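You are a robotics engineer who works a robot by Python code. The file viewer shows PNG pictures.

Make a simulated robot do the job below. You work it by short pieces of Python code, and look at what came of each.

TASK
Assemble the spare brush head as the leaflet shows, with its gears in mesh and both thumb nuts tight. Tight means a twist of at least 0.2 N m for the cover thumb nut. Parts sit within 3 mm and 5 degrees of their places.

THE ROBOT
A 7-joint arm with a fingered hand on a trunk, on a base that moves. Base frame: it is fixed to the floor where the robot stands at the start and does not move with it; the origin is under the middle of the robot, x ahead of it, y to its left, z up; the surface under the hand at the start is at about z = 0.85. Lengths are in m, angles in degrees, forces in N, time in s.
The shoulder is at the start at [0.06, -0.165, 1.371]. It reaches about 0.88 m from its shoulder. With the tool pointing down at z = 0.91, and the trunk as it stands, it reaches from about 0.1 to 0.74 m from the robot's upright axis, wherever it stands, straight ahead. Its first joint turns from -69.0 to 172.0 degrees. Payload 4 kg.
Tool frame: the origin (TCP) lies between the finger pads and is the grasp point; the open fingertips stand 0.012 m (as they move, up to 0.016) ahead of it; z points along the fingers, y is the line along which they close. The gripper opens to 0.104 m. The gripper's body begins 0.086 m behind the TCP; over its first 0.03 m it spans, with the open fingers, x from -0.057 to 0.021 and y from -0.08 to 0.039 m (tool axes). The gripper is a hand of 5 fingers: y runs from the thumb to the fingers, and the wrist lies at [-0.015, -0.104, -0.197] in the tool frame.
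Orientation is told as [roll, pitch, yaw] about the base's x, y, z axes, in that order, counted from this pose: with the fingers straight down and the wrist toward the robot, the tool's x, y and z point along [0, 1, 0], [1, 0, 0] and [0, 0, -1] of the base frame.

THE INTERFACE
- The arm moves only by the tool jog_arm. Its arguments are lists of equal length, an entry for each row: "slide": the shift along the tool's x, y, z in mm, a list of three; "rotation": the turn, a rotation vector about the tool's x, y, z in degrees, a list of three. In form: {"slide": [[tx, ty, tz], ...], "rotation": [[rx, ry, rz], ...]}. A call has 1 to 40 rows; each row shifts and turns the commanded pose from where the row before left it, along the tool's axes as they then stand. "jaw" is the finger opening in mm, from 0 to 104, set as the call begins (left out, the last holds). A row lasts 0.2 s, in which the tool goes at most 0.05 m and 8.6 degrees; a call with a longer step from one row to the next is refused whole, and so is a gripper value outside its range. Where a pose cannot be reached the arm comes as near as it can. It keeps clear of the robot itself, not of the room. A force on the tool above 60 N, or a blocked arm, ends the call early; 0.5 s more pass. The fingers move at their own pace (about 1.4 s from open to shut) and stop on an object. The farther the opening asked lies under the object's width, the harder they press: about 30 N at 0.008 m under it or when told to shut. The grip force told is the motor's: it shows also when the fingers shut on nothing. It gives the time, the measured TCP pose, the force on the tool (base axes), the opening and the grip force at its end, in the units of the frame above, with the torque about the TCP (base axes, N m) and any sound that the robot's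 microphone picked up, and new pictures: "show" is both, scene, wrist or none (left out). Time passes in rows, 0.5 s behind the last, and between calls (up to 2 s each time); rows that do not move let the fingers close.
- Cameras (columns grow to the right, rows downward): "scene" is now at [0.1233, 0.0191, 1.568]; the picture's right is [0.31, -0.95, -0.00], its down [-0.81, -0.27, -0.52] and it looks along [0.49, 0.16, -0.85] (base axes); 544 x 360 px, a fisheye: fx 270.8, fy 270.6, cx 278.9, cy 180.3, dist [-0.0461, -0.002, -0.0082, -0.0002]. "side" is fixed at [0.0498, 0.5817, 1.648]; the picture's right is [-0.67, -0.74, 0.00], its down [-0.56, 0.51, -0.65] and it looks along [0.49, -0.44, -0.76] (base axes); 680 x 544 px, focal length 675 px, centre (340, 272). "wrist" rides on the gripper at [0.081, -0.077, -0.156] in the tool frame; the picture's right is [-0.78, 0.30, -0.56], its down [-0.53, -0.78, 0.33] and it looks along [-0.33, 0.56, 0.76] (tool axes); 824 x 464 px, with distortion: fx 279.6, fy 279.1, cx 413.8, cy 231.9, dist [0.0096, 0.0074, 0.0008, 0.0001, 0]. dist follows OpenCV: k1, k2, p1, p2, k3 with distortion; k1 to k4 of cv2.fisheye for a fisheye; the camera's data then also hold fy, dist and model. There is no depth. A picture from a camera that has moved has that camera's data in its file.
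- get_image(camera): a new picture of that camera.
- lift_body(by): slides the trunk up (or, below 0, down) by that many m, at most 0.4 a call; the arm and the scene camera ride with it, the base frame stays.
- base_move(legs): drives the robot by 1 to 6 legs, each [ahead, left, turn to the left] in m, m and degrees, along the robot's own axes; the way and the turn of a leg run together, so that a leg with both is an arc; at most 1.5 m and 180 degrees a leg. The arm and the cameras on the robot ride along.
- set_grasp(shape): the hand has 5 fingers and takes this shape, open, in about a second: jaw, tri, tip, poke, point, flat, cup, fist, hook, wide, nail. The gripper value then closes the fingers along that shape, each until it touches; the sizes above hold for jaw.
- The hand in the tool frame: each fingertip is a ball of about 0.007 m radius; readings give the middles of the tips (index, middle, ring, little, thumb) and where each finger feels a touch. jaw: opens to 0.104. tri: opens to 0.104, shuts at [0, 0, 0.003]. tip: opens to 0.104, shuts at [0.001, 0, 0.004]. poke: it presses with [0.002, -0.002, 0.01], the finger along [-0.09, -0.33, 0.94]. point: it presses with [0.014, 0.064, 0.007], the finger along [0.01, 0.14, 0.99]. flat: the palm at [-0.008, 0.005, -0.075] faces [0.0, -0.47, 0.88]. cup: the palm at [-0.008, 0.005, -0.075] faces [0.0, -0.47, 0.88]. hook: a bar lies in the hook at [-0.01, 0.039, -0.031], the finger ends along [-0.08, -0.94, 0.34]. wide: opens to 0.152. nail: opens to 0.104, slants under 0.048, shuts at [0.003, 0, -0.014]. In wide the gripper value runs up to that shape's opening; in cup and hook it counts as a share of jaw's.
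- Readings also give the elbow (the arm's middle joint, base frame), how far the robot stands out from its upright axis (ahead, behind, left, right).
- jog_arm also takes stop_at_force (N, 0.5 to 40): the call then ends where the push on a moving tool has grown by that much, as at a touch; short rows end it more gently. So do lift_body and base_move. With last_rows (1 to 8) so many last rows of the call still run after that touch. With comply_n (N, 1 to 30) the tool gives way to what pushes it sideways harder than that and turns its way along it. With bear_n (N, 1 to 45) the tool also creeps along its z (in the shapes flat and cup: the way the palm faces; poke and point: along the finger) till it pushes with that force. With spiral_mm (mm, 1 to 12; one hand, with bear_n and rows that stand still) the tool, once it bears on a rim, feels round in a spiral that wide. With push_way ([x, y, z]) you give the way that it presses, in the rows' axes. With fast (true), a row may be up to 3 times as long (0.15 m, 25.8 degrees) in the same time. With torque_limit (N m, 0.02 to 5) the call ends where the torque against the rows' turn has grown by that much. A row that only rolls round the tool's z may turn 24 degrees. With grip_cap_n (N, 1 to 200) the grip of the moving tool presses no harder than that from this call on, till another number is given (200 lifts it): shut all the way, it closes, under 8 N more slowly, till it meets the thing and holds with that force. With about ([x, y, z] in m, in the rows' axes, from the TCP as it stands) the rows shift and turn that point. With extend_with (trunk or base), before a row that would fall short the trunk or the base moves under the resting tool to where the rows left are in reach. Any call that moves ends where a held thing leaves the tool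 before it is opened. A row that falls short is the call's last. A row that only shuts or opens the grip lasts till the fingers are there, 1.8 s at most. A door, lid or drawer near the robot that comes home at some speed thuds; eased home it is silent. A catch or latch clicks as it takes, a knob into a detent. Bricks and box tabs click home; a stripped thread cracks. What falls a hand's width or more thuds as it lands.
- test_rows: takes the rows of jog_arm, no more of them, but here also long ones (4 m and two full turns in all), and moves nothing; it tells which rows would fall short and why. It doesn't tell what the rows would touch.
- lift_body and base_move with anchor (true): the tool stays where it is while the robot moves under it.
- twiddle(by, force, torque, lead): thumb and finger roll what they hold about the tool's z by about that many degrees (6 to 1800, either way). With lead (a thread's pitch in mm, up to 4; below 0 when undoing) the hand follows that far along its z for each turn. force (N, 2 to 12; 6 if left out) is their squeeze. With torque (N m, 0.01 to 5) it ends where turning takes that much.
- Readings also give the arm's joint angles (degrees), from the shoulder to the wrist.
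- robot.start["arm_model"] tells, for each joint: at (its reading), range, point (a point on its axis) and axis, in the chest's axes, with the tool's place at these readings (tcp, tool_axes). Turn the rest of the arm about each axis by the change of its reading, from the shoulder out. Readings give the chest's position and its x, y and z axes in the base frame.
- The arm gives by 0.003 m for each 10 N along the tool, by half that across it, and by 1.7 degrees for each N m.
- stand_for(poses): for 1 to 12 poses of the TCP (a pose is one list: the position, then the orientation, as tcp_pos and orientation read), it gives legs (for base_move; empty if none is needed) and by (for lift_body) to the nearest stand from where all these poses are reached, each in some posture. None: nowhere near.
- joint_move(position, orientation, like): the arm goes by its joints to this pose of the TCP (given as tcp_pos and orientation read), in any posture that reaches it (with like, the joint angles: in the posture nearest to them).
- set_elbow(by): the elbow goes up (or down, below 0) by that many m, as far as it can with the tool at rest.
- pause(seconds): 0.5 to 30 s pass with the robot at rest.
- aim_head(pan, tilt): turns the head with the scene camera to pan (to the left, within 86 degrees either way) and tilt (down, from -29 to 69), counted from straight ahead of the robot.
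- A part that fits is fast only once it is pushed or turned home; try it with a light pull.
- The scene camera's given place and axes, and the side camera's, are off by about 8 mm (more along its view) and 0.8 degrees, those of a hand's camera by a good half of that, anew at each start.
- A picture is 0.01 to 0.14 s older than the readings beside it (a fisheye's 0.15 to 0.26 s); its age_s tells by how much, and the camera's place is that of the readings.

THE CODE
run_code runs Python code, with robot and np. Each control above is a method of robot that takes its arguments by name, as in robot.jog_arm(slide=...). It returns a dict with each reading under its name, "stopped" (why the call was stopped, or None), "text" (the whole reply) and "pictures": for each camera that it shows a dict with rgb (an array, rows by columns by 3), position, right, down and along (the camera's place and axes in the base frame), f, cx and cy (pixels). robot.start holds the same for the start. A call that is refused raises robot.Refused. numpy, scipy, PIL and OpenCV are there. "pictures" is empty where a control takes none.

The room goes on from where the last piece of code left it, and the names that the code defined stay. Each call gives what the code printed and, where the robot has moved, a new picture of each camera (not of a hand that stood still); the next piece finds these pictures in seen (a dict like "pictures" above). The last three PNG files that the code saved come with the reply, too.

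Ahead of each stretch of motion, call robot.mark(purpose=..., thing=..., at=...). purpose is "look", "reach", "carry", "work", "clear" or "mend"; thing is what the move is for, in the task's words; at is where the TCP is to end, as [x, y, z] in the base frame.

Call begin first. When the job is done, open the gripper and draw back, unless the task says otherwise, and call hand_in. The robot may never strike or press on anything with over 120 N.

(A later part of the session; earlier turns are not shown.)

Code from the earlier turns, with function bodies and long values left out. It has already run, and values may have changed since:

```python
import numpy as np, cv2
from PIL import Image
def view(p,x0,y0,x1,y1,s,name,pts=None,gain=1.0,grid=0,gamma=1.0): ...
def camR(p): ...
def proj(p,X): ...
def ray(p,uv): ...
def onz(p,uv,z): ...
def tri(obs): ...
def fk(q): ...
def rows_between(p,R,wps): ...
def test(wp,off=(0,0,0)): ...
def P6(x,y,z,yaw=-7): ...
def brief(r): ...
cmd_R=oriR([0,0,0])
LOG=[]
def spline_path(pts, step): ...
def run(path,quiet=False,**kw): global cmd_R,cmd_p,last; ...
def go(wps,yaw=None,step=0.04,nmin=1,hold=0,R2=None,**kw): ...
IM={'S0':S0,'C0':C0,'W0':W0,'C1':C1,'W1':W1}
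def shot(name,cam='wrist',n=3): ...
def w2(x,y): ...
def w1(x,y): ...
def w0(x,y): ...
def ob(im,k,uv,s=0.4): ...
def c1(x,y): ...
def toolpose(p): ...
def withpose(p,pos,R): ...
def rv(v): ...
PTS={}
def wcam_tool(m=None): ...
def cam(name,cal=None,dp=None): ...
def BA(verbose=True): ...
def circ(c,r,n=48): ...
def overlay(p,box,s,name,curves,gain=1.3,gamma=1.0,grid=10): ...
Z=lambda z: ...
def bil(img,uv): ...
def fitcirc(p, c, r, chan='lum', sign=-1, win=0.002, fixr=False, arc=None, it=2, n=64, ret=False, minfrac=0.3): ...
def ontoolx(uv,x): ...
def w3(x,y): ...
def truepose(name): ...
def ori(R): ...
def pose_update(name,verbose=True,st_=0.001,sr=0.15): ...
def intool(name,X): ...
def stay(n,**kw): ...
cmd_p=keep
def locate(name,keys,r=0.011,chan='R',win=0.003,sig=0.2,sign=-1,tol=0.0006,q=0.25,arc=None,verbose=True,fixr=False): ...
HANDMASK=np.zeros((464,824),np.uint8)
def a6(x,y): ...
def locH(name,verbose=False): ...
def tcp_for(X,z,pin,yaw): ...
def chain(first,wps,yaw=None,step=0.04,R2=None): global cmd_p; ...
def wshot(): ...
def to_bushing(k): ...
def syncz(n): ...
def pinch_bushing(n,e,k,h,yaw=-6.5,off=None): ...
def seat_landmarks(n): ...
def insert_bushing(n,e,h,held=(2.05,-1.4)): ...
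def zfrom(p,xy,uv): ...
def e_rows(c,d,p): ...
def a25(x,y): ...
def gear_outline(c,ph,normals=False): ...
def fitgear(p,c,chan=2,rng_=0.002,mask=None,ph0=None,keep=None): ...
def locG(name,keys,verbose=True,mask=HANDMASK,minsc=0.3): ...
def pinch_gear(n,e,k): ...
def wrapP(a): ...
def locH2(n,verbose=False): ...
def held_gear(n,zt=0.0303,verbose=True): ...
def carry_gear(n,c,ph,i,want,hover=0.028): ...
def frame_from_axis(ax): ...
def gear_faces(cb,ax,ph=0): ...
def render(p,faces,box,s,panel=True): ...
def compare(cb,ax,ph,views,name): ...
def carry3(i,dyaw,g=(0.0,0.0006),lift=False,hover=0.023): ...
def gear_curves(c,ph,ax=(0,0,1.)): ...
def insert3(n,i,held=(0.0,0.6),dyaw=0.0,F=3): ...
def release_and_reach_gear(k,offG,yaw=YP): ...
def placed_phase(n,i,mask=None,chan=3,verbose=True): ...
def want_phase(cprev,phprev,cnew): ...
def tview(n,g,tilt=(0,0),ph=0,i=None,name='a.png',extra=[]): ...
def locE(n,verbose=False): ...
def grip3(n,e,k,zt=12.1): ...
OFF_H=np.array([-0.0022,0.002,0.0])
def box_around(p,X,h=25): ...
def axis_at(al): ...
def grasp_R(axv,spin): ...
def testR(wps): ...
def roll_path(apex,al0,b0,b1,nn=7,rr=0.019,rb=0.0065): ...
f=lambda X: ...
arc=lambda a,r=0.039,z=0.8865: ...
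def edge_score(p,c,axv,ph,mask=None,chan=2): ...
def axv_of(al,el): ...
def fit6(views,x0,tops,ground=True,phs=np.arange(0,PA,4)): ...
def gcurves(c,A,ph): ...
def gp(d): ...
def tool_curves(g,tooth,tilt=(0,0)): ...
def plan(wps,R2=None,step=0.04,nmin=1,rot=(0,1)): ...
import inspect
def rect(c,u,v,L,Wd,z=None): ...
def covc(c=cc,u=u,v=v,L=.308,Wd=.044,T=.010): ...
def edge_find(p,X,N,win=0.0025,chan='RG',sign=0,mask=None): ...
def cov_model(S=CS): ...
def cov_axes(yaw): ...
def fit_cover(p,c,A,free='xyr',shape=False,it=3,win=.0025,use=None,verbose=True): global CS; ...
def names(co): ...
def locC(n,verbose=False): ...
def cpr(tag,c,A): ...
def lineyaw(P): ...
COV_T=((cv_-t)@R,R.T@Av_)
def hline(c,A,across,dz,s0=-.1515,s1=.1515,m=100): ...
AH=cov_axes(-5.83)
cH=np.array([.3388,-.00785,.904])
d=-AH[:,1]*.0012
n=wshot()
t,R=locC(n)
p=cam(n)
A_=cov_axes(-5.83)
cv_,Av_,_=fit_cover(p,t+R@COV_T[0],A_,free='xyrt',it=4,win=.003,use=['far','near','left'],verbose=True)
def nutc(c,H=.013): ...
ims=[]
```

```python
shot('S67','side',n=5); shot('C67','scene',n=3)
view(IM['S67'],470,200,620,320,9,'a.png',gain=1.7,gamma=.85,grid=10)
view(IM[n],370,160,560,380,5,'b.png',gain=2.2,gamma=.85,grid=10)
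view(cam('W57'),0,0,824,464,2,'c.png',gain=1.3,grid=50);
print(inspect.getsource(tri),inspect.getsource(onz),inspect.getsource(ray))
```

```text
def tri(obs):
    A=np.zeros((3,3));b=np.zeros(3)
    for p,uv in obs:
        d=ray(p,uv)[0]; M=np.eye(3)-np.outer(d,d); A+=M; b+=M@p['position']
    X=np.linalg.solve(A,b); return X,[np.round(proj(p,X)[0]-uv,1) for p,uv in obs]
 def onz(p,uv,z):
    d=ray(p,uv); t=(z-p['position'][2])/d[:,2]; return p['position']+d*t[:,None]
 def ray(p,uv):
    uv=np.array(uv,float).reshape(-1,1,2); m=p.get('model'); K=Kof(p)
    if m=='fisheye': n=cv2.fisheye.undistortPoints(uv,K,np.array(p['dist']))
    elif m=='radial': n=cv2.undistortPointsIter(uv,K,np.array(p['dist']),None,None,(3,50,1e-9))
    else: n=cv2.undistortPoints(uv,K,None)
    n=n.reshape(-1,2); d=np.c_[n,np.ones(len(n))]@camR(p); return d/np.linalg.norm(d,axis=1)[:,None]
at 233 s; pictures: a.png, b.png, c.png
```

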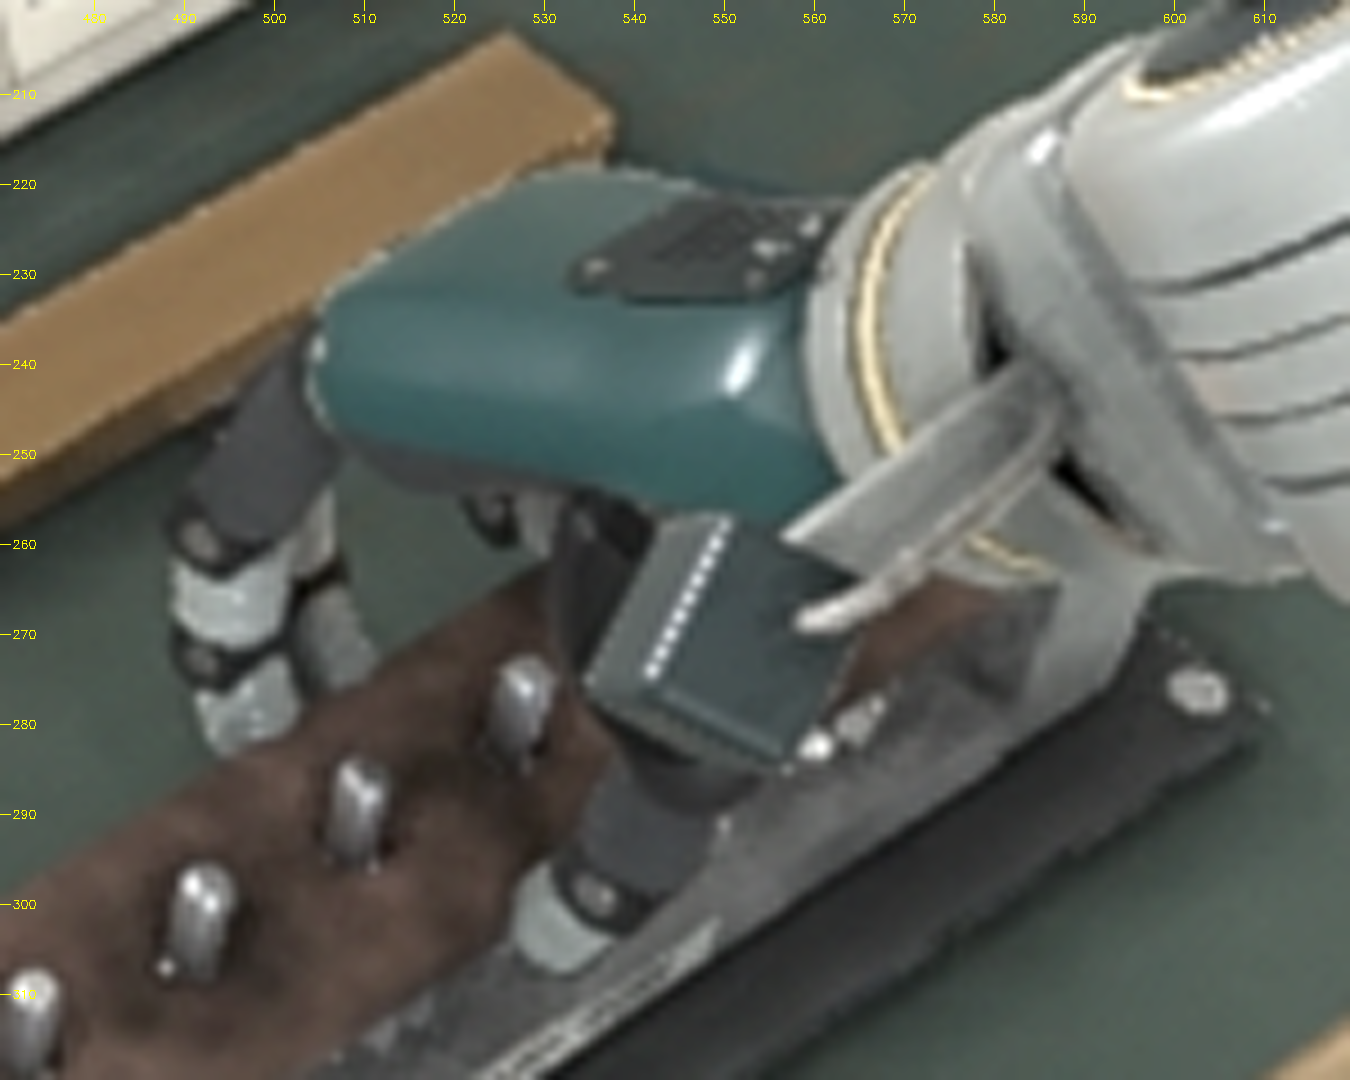

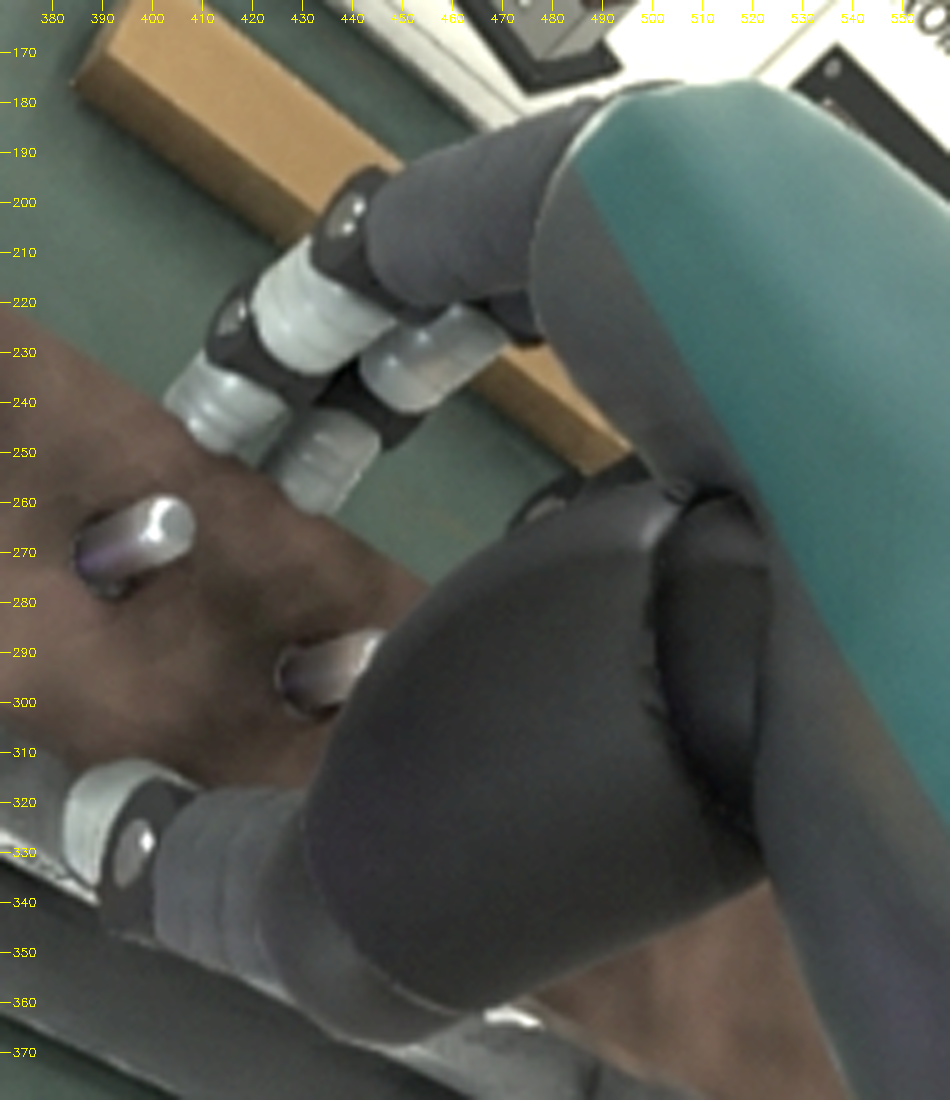

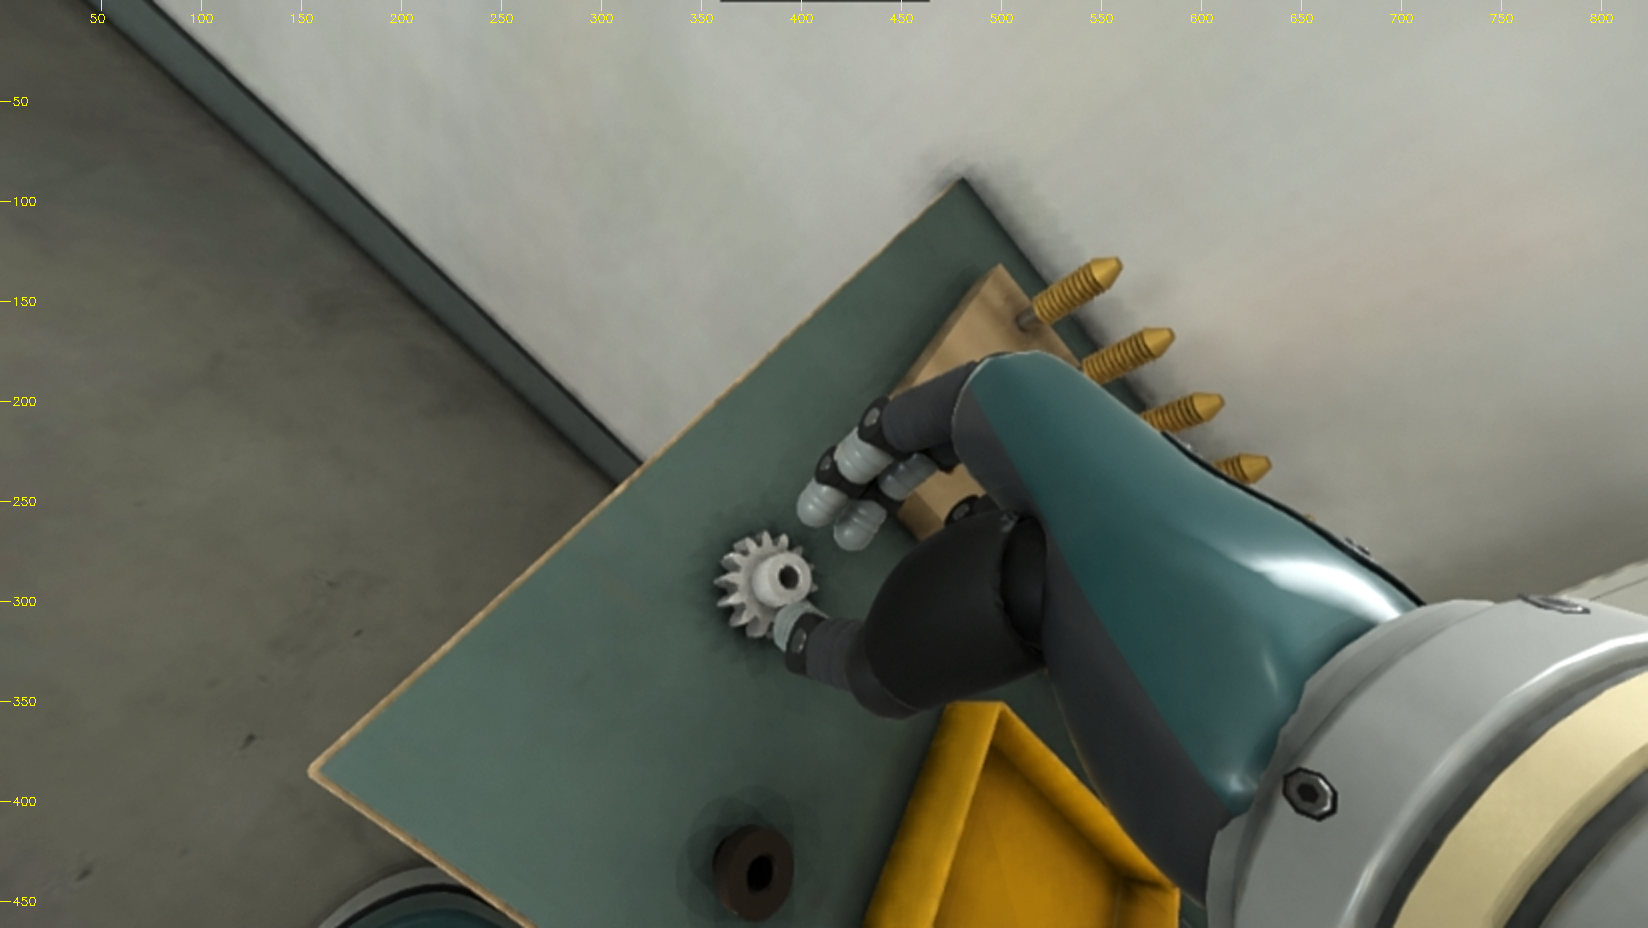

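```python
ps=cam('S67'); pw=cam(n)
for nm,us,uw in [('PIP',(491.5,259.3),(439,202.5)),('DIP',(491.7,273),(416,223)),('thumbIP',(535.5,299),(396.5,331)),('ringPIP',(523.5,256),(479,262))]:
    X,res=tri([(ps,us),(pw,uw)]); print(nm,np.round(intool(n,X),1),res)
vv=np.array([.9949,-.1013,0]); uu_=np.array([.1013,.9949,0])
q=cam('W57')
for uv,z in [((481,88.5),.851),((515,132),.851),((565,195),.851),((154,385),.851),((40,0),0),((200,142),0),((310,241),0),((76,0),.08),((200,117),.08),((320,230),.08),((76,0),.1),((320,230),.1)]:
    X=onz(q,[uv],z)[0]; print(uv,z,np.round(X*1000),'n',round((X-PTS['nutB'])@vv*1000,1),'along',round((X-PTS['nutB'])@uu_*1000,1))
q=cam('W26')
for uv in [(325,60),(390,120),(440,163),(470,191)]:
    X=onz(q,[uv],.851)[0]; print(uv,np.round(X*1000),'n',round((X-PTS['nutB'])@vv*1000,1),'along',round((X-PTS['nutB'])@uu_*1000,1))
for k in ['br5','br1','boardBR','leafTL','leafBL','baseBack']: print(k,np.round([(PTS[k]-PTS['nutB'])@vv*1000,(PTS[k]-PTS['nutB'])@uu_*1000,PTS[k][2]*1000],1))
view(cam('W49'),180,0,420,200,6,'a.png',gain=1.4,grid=20);view(cam('W1'),150,60,450,300,4,'b.png',gain=1.4,grid=20);
```

```text
PIP [ 17.5  41.3 -34.4] [array([-0. ,  0.1]), array([ 0.3, -0.1])]
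DIP [ 16.7  35.8 -10.2] [array([ 0., -0.]), array([-0.,  0.])]
thumbIP [  8.7 -37.5 -19.4] [array([0.2, 0.1]), array([-0.1, -0.5])]
ringPIP [-19.7  17.2 -38.9] [array([ 0.1, -0.1]), array([-0.3, -0.1])]
(481, 88.5) 0.851 [761. 454. 851.] n 32.6 along 300.2
(515, 132) 0.851 [753. 370. 851.] n 32.9 along 215.4
(565, 195) 0.851 [741. 234. 851.] n 34.7 along 79.0
(154, 385) 0.851 [297. 503. 851.] n -434.7 along 302.0
(40, 0) 0 [ 858. 1502.    0.] n 22.6 along 1352.6
(200, 142) 0 [810. 978.   0.] n 27.8 along 826.0
(310, 241) 0 [769. 487.   0.] n 36.7 along 333.9
(76, 0) 0.08 [ 887. 1414.   80.] n 60.2 along 1268.1
(200, 117) 0.08 [ 841. 1005.   80.] n 56.4 along 856.3
(320, 230) 0.08 [791. 487.  80.] n 59.0 along 336.1
(76, 0) 0.1 [ 875. 1395.  100.] n 50.4 along 1248.0
(320, 230) 0.1 [781. 487. 100.] n 49.2 along 335.3
(325, 60) [756. 308. 851.] n 41.5 along 154.5
(390, 120) [744. 222. 851.] n 39.0 along 67.8
(440, 163) [738. 146. 851.] n 40.9 along -9.0
(470, 191) [731.  93. 851.] n 38.9 along -62.2
br5 [-76.4  -1.1 939.2]
br1 [-74.8 205.3 939.2]
boardBR [-46.4 -37.7 870.9]
leafTL [  -3.7  -92.5 1114.3]
leafBL [-154.   -90.8  853.1]
baseBack [ 36.2 -90.3 852.6]
at 233 s; pictures: a.png, b.png
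```

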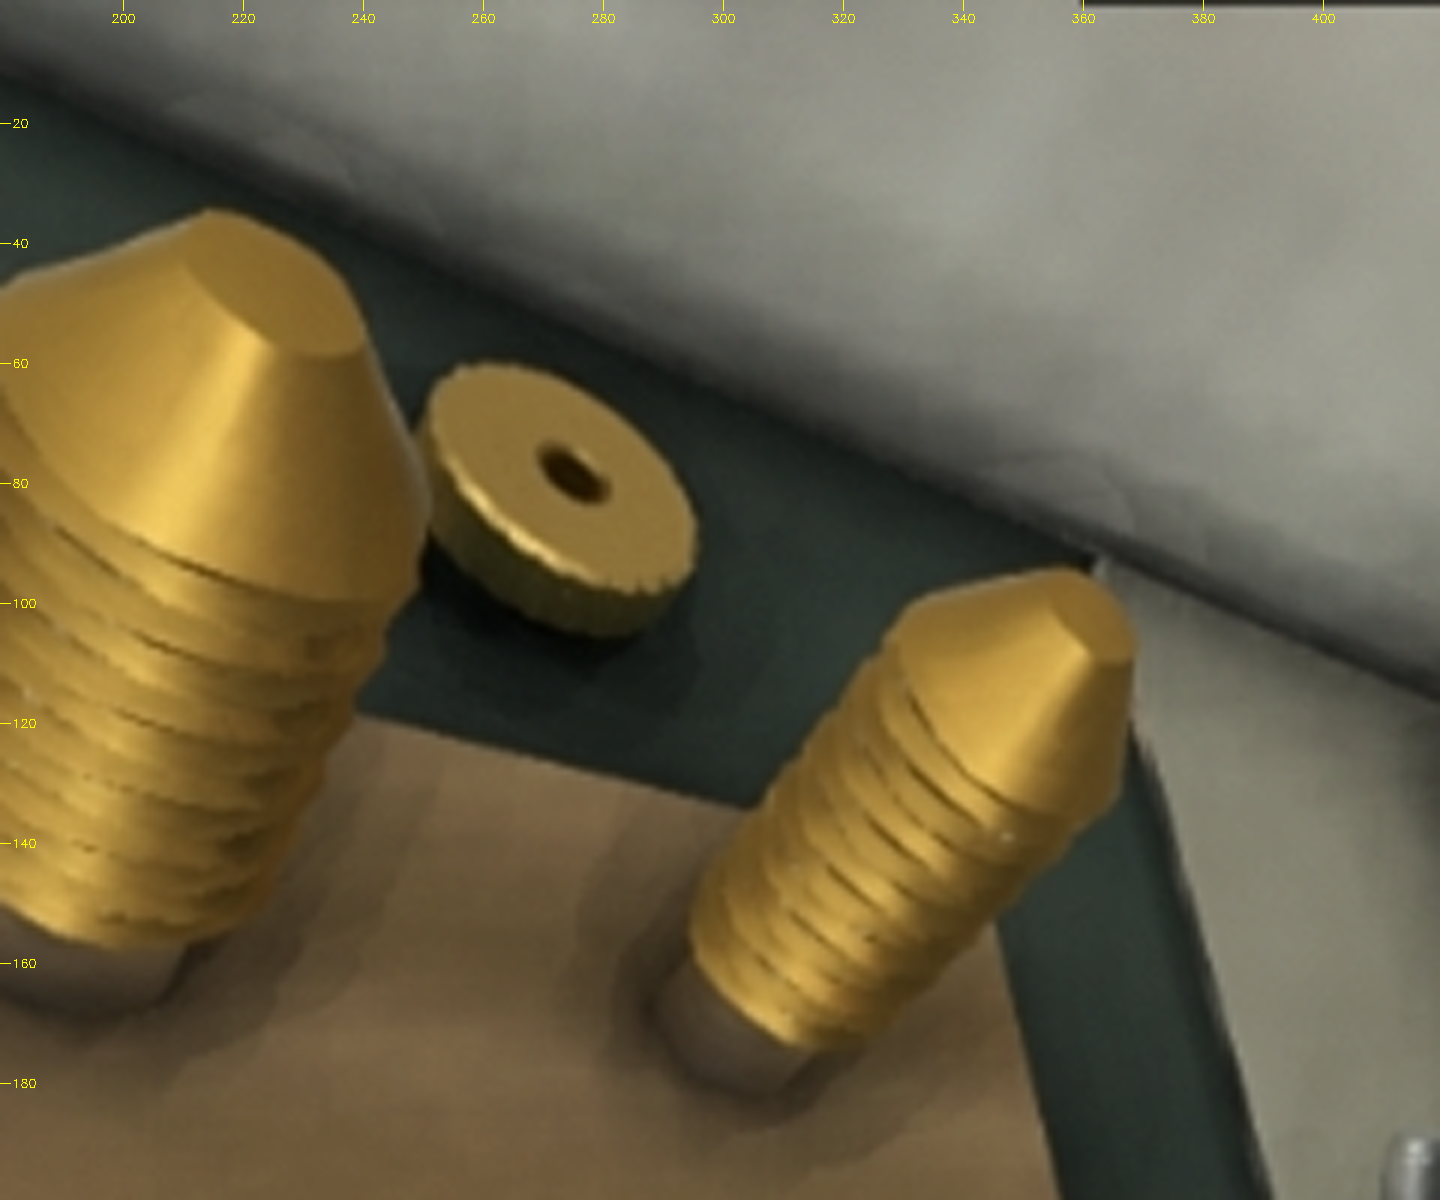

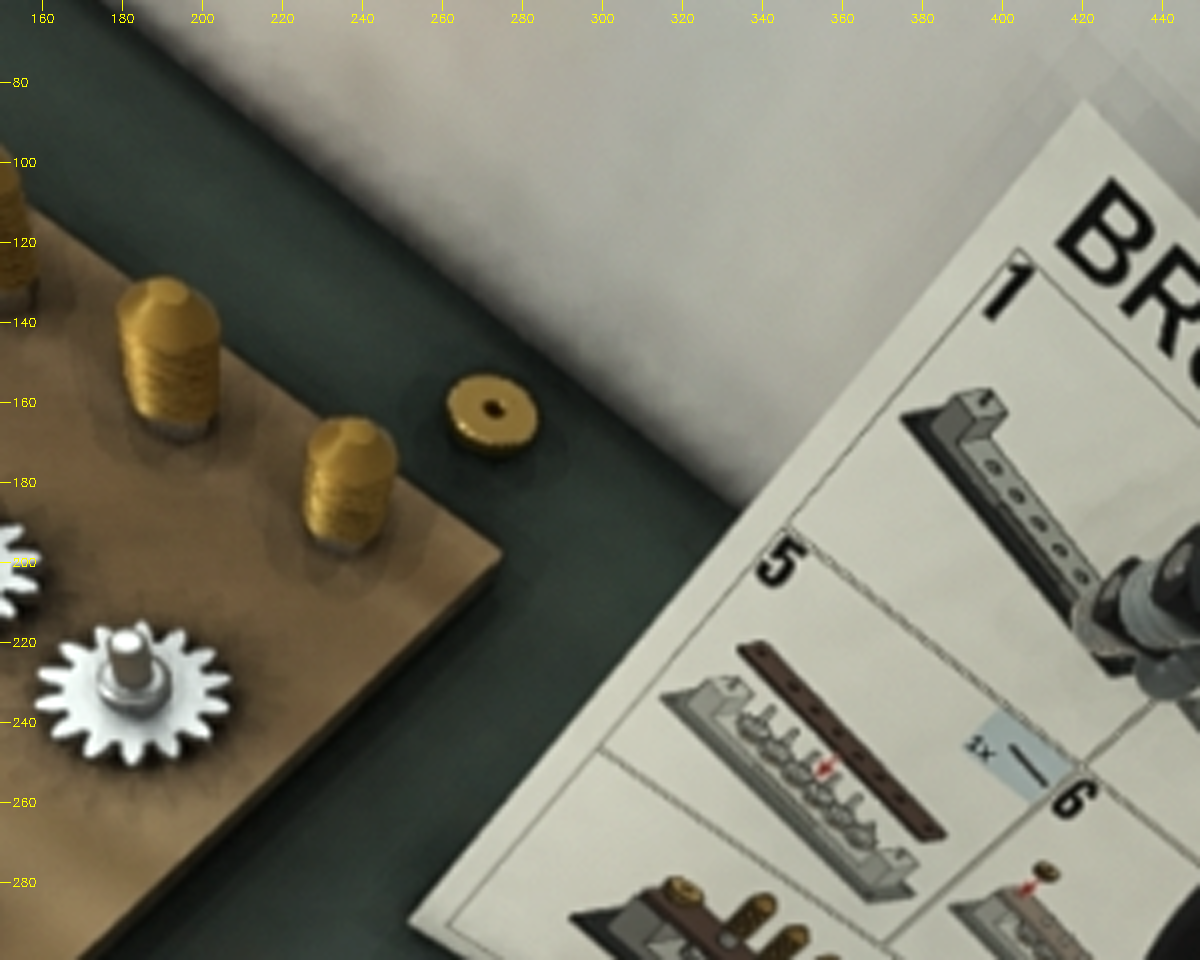

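```python
for cp,kw,r_ in LOG:
    if r_.get('shape')=='tip': print(round(r_['gripper_width']*1000),r_['fingertips'])
syncz(n); cmd_p[2]=0.9125
robot.mark(purpose='clear',thing='cover plate',at=(cmd_p+[0.01,0.02,0.05]).tolist())
run([(cmd_p.copy(),cmd_R)]*1,jaw=62,quiet=True)
r=run([(cmd_p+dd,cmd_R) for dd in ([0,0,.006],[0,0,.02],[.003,.004,.037],[.012,.016,.05],[.02,.026,.055])],quiet=True)
T=tcp_for(PTS['nutA'],0.884,(0.0005,0.0),-6)-OFF_H
robot.mark(purpose='reach',thing='thumb nut',at=[T[0],T[1],0.8645])
last=robot.set_grasp(shape='tip')
r=go([T+[-.02,-.02,.06],T],yaw=-6,step=0.026,jaw=38); print(r['fingertips'])
n=wshot(); locE(n,True); o=locate(n,['nutA'],r=0.014,win=0.003,tol=.0006,sig=.25,q=.35)
view(cam(n),300,190,520,370,6,'a.png',gain=1.6,grid=20);
```

```text
22 [[0.0013, 0.0208, 0.0051], [-0.0083, -0.0049, -0.0469], [-0.0252, -0.0068, -0.0545], [-0.0354, -0.0081, -0.0618], [-0.0001, -0.021, 0.0031]]
1 [[0.0019, 0.0079, 0.0056], [-0.0083, -0.0049, -0.0469], [-0.0252, -0.0068, -0.0545], [-0.0354, -0.0081, -0.0618], [0.0001, -0.0114, 0.0031]]
0 [[0.0034, -0.0023, 0.0016], [-0.0093, -0.004, -0.048], [-0.0253, -0.0072, -0.0558], [-0.0365, -0.009, -0.0619], [-0.0067, -0.0034, 0.0013]]
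stopped=None | clock=240.0 | tcp_pos=[0.4465, 0.1024, 0.8835] | orientation=[0.2, 0.3, -5.5] | wrist_force=[-1.1, -0.7, 0.7] | torque=[0.03, -0.03, 0.0] | gripper_width=0.0396 | finger_force=0.1
    {"joints allow a turn about the tool's z of": [100.0, -70.0]}
    read-cmd mm [-2.5  1.3 -0.5]
[[0.0004, 0.0261, 0.0033], [-0.0094, -0.0049, -0.0465], [-0.0256, -0.0066, -0.056], [-0.0367, -0.0079, -0.0616], [0.0005, -0.0272, 0.0025]]
W68 e3 [ 0.12 -0.62] 7.37 0.1 64 
W68 e4 [ 0.07 -0.54] 7.36 0.11 64 
W68 e5 [ 0.11 -0.42] 7.46 0.16 64 
W68 nutA [-0.03 -0.39] 14.02 0.16 61
at 240 s; pictures: scene, wrist, side, a.png
```

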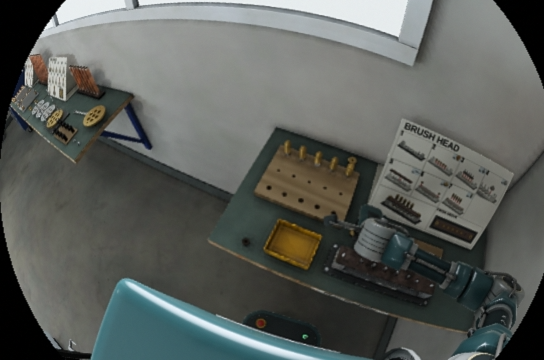

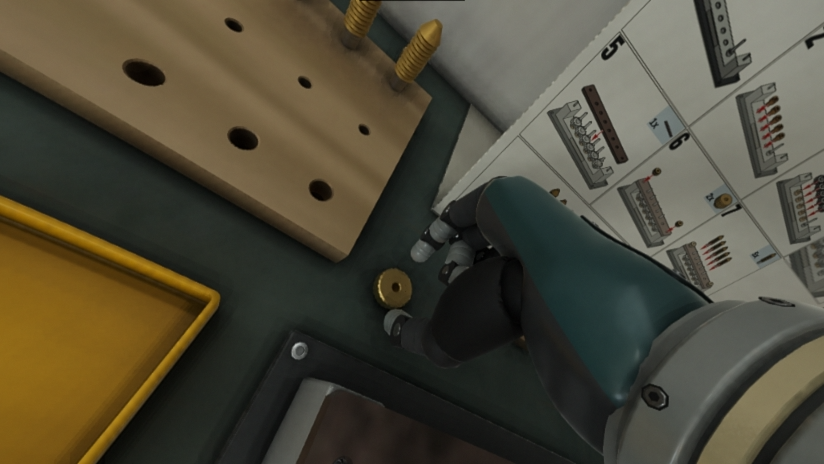

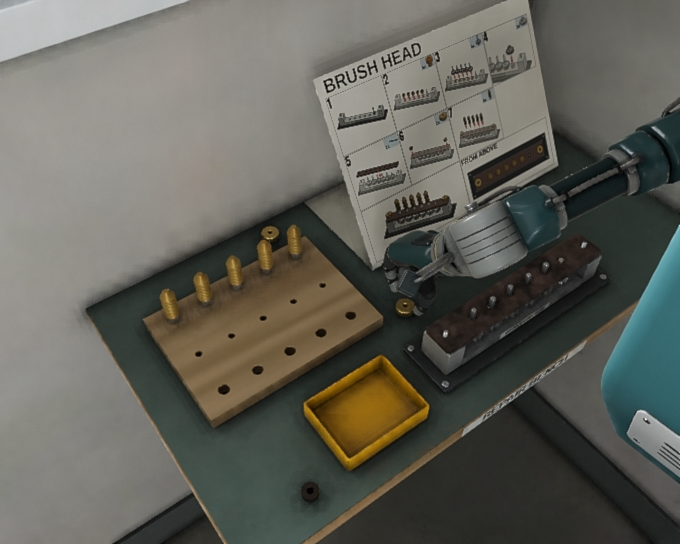

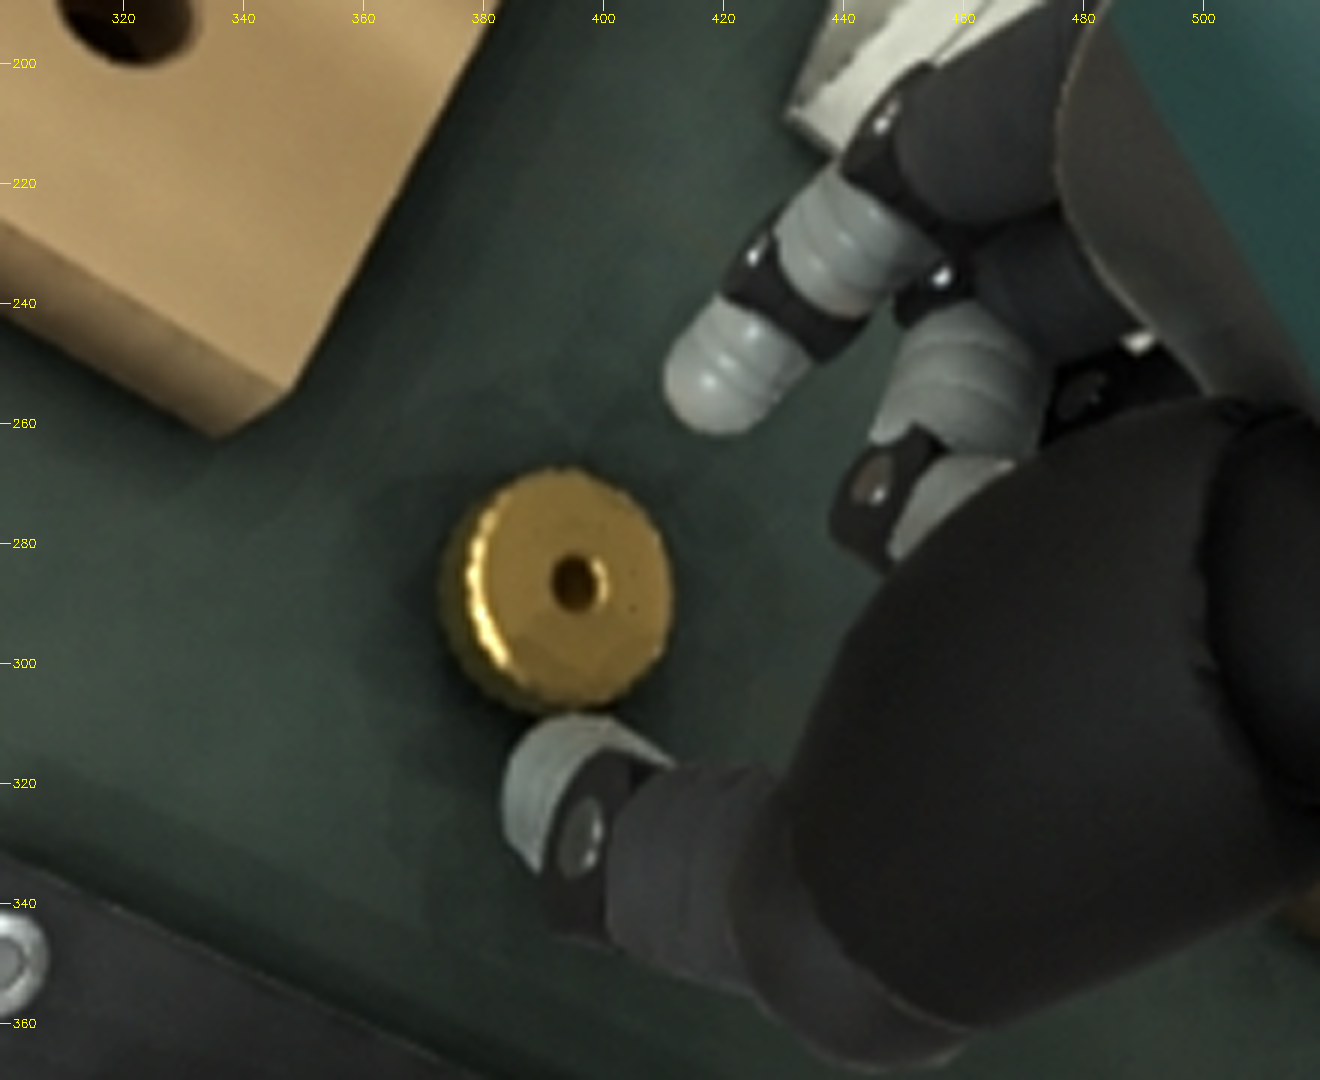

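```python
t,R=pose_update(n); e=intool(n,PTS['nutA']); print(e); syncz(n)
d=R@np.array([e[0]-0.6,e[1]+0.3,0])/1000; d[2]=-(e[2]-0.0)/1000
T=cmd_p+d
r=run([(cmd_p+d*[1,1,.45],cmd_R),(cmd_p+d*[1,1,.85],cmd_R),(T,cmd_R)],quiet=True); print(r['tcp_pos'],r['wrist_force'])
r=run([(T,cmd_R)]*3,jaw=0,grip_cap_n=8); print(r['fingertips'])
NUTA=False
n=wshot(); locE(n); t,R=pose_update(n); p=cam(n)
o=fitcirc(p,PTS['nutA'],.003,'lum',1,win=.0015,it=3); print(o,intool(n,o[0]))
overlay(p,(360,240,460,340),10,'a.png',nutc(o[0],.009),gain=1.8);
```

```text
W68 dp [ 0.02 -0.    0.06] [-0.1  0.4  0.1] res 0.13 true [446.4 102.8 883.6] [ 0.22  0.3  -5.44] true-cmd [-2.6  1.8 -0.4]
[ 0.6867  0.4588 19.5413]
[0.4474, 0.1023, 0.8636] [-0.2, 0.4, 0.5]
stopped=None | clock=242.6 | tcp_pos=[0.4474, 0.1022, 0.8638] | orientation=[0.2, 0.3, -5.5] | wrist_force=[0.6, 0.2, -0.6] | torque=[-0.02, 0.02, -0.05] | gripper_width=0.027 | finger_force=8.1
    {'mean force': [-0.06, 0.05, -0.02], 'touch': [[0.0006, 0.0139, 0.0029], None, None, None, [0.0, -0.0125, 0.0022]], "joints allow a turn about the tool's z of": [110.0, -80.0]}
    read-cmd mm [-2.4  1.1 -0.3]
[[0.0001, 0.0187, 0.0033], [-0.0083, -0.0032, -0.0528], [-0.0249, -0.0071, -0.0612], [-0.0353, -0.0069, -0.0676], [-0.0002, -0.019, 0.002]]
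W69 dp [ 0.02 -0.01  0.04] [-0.7  0.6  0.5] res 0.14 true [446.7 102.8 864.3] [ 0.22  0.29 -5.46] true-cmd [-3.1  1.7  0.2]
(array([0.448 , 0.1029, 0.8641]), np.float64(0.0032648728196621804), 0.11566296796902426, 64) [0.3068 1.249  0.2059]
at 243 s; pictures: scene, wrist, side, a.png
```

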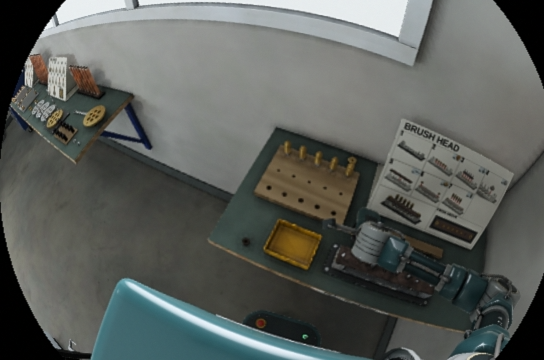

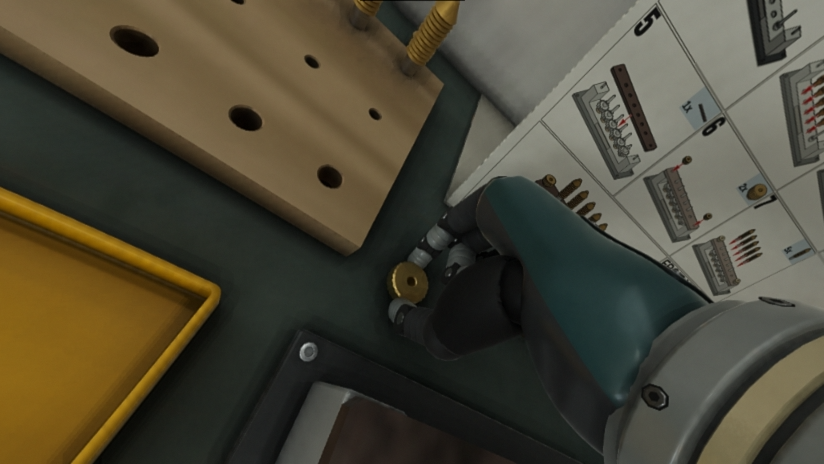

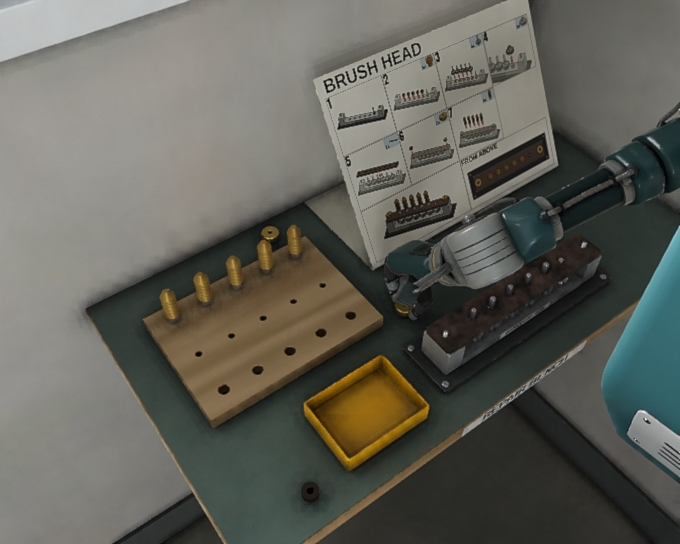

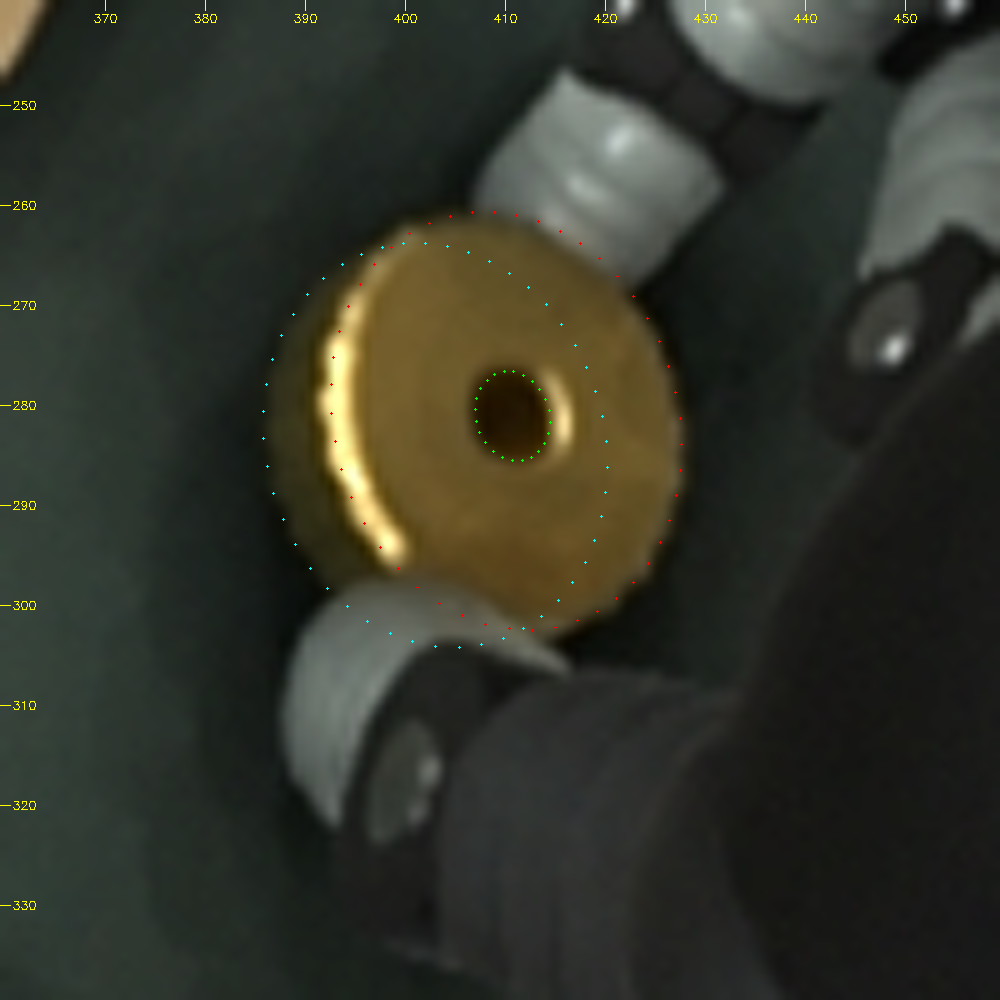

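```python
o=fitcirc(p,o[0],.014,'RB',-1,win=.0015,it=3,arc=[(-120,60)]); print(o,intool(n,o[0]))
ims=[]; obs=[]
for nm in ['W66','W67','W68','W2','W6','W28','W33','W45']:
    q=cam(nm); uu=proj(q,PTS['studL'])[0]
    if not(12<uu[0]<810 and 12<uu[1]<462): continue
    x0=int(np.clip(uu[0]-20,0,824-40)); y0=int(np.clip(uu[1]-20,0,464-40))
    im=overlay(q,(x0,y0,x0+40,y0+40),9,None,[circ(PTS['studL'],.002,20),circ(np.r_[PTS['studL'][:2],.912],.003,20),circ(np.r_[PTS['studL'][:2],.904],.003,20)],gain=1.0,grid=5)
    cv2.putText(im,nm,(280,350),0,.7,(0,255,0),2); ims.append(im)
while len(ims)%4: ims.append(np.zeros_like(ims[0]))
Image.fromarray(np.vstack([np.hstack(ims[i:i+4]) for i in range(0,len(ims),4)])).save('a.png')
shot('S69','side',n=4); view(IM['S69'],400,215,640,400,6,'b.png',gain=1.7,grid=20);
```

```text
(array([0.4474, 0.1031, 0.8641]), np.float64(0.01406150573482108), 0.38251261063627573, 32) [0.4326 0.705  0.2092]
at 243 s; pictures: a.png, b.png
```

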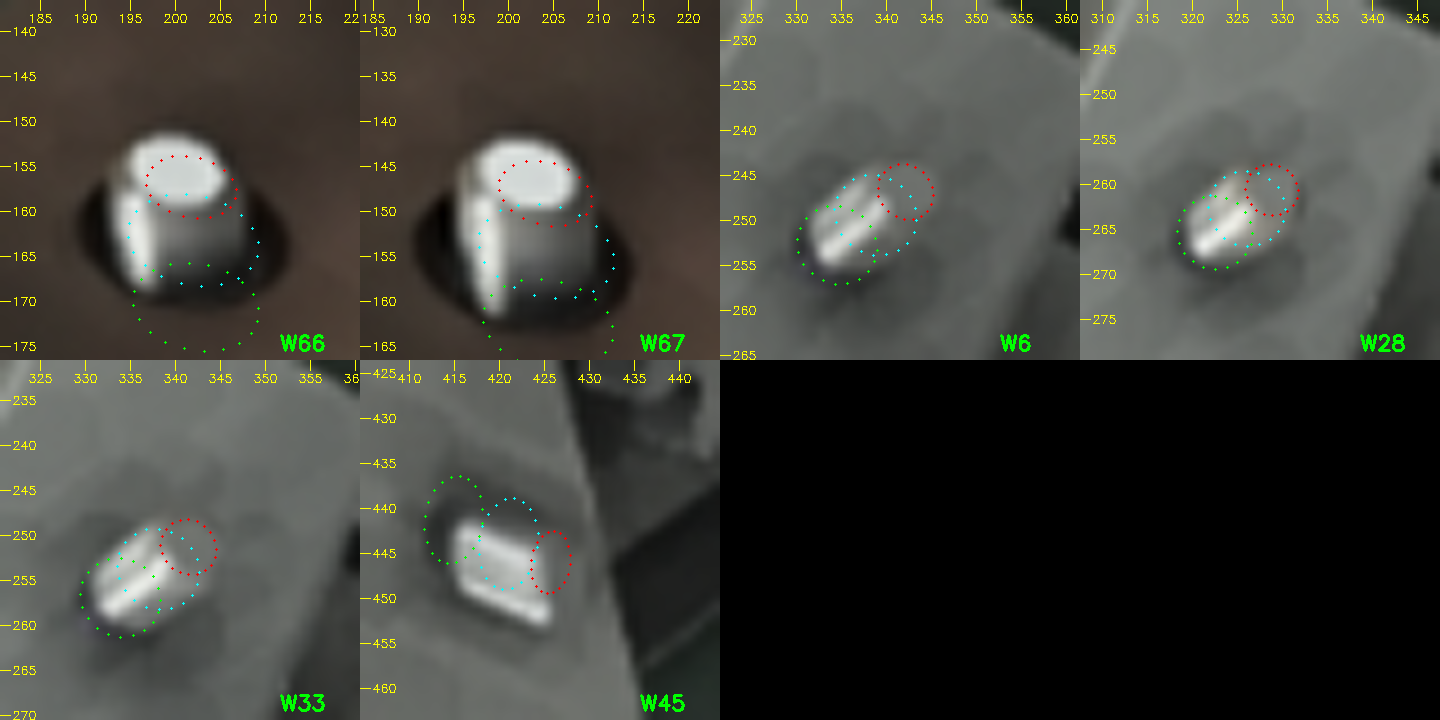

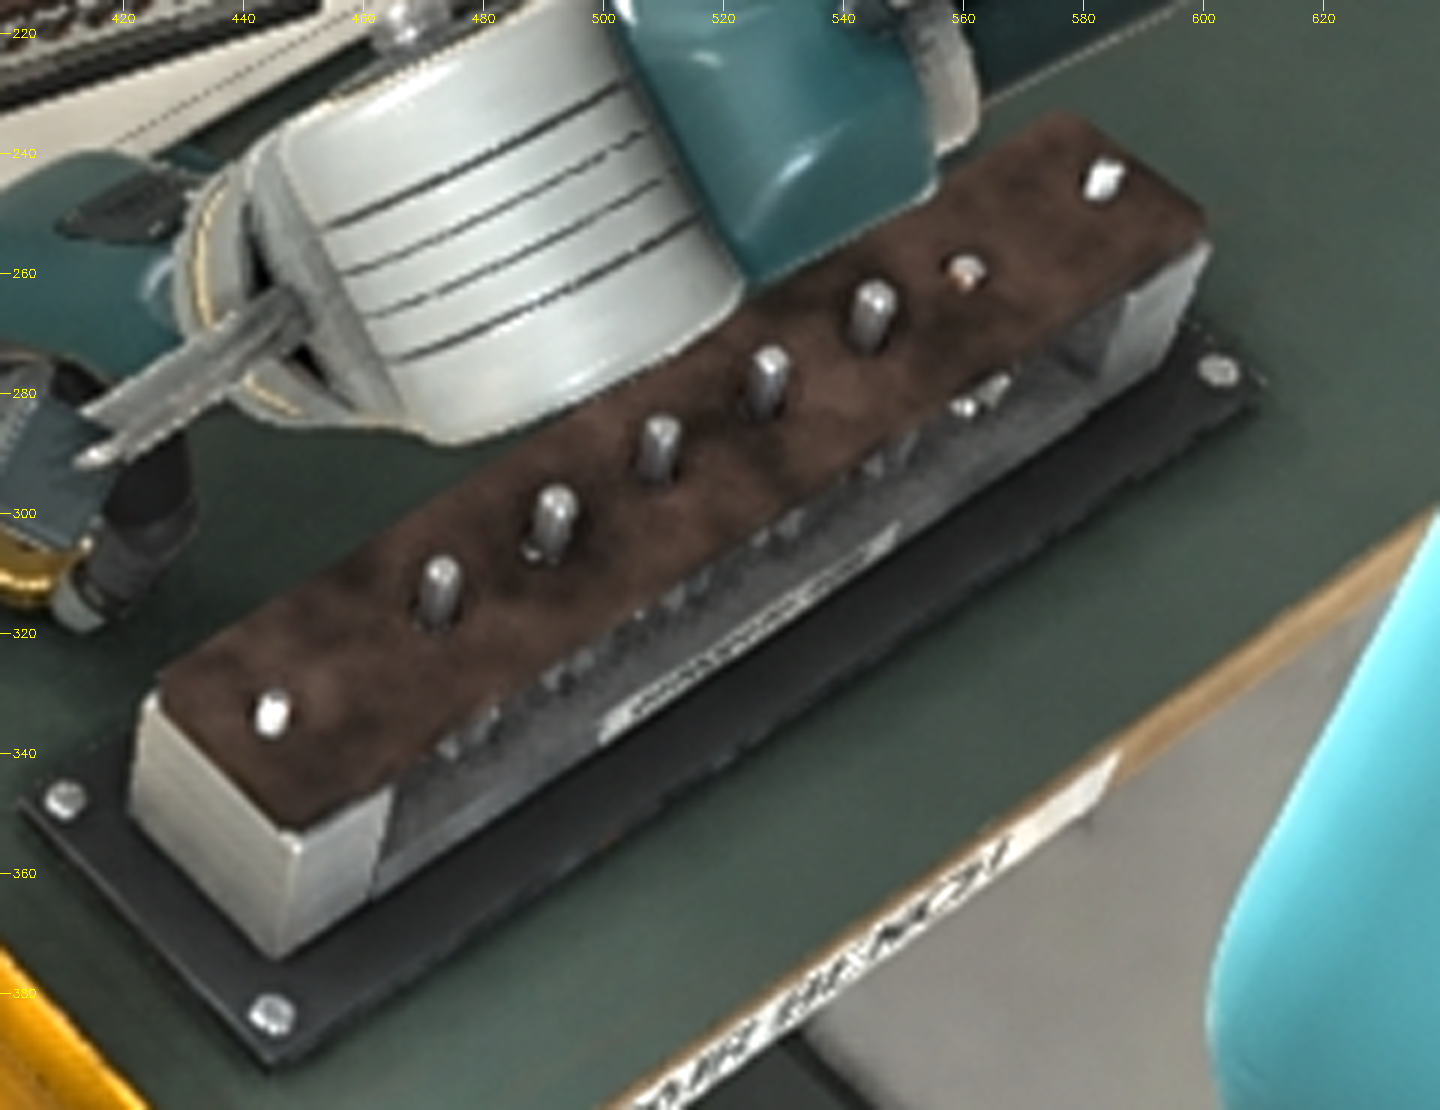

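```python
for z in (.918,.919,.920,.921):
    print(z,np.round(onz(cam('W67'),[(201.9,146.0)],z)[0]*1000,1),np.round(onz(cam('W66'),[(200.2,155.3)],z)[0]*1000,1),np.round(onz(cam('W6'),[(341.2,248.0)],z)[0]*1000,1),np.round(onz(cam('S69'),[(445.2,330.6)],z)[0]*1000,1))
print(cH+AH[:,0]*.1365,cH-AH[:,0]*.1365)
PTS['sL']=np.array([.3530,.1283,.9198]); PTS['sR']=np.array([.3249,-.1437,.9198])
HN=np.array([0.0002,0.0008]); syncz(n)
T=tcp_for(PTS['sL'],0.9198+0.0132+0.004,HN,-6)-OFF_H
robot.mark(purpose='carry',thing='thumb nut',at=[T[0],T[1],0.931])
up=cmd_p+[-0.008,0.002,0.065]; mid=T+[0.03,-0.008,0.013]
path=chain([(cmd_p+[0,0,z],cmd_R) for z in (0.004,0.012,0.026)],[up,mid,T],yaw=-6,step=0.024)
r=run(path); print(r['fingertips'])
n=wshot(); locE(n); locate(n,['scr0','scr1','scr2'],r=0.0045,chan='lum',win=0.002,tol=0.0004,q=0.2,sig=0.2); t,R=pose_update(n); p=cam(n)
print('stud in tool',intool(n,PTS['sL']))
c_=t+R@np.array([.0002,.0008,.0002])
overlay(p,(360,240,460,340),10,'a.png',nutc(c_,.009)+[circ(PTS['sL'],.002,16),circ(np.r_[PTS['sL'][:2],.912],.0046,24)],gain=1.8);
```

```text
0.918 [353.9 128.9 918. ] [354.1 128.7 918. ] [352.5 128.  918. ] [354.4 126.8 918. ]
0.919 [353.4 128.6 919. ] [353.6 128.4 919. ] [352.1 128.2 919. ] [354.  127.4 919. ]
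0.92 [352.8 128.2 920. ] [353.1 128.1 920. ] [351.7 128.5 920. ] [353.5 128.1 920. ]
0.921 [352.3 127.9 921. ] [352.6 127.8 921. ] [351.2 128.7 921. ] [353.1 128.7 921. ]
[0.3527 0.1279 0.904 ] [ 0.3249 -0.1436  0.904 ]
stopped=None | clock=245.3 | tcp_pos=[0.3531, 0.1292, 0.937] | orientation=[0.2, 0.2, -5.5] | wrist_force=[-0.4, -0.5, -0.2] | torque=[0.0, -0.03, -0.02] | gripper_width=0.0262 | finger_force=7.5
    {'touch': [[0.0, 0.0141, 0.0024], None, None, None, [0.0005, -0.0131, 0.0024]], "joints allow a turn about the tool's z of": [40.0, -90.0]}
    read-cmd mm [-1.3  3.   0. ]
[[0.0001, 0.0187, 0.0033], [-0.0076, -0.0022, -0.0589], [-0.0246, -0.0059, -0.0647], [-0.0377, -0.0043, -0.0709], [-0.0002, -0.019, 0.002]]
W70 scr0 [0.66 0.46] 4.48 0.1 64 
W70 scr1 [0.44 0.5 ] 4.51 0.08 64 
W70 scr2 [ 0.18 -1.42] 4.56 0.21 64 REJ
W70 dp [0.05 0.01 0.07] [-0.5 -0.6 -0.2] res 0.38 true [352.6 128.6 936.8] [ 0.24  0.21 -5.43] true-cmd [-1.7  2.4 -0.2]
stud in tool [-0.3711  0.4483 17.0401]
at 245 s; pictures: scene, wrist, side, a.png
```

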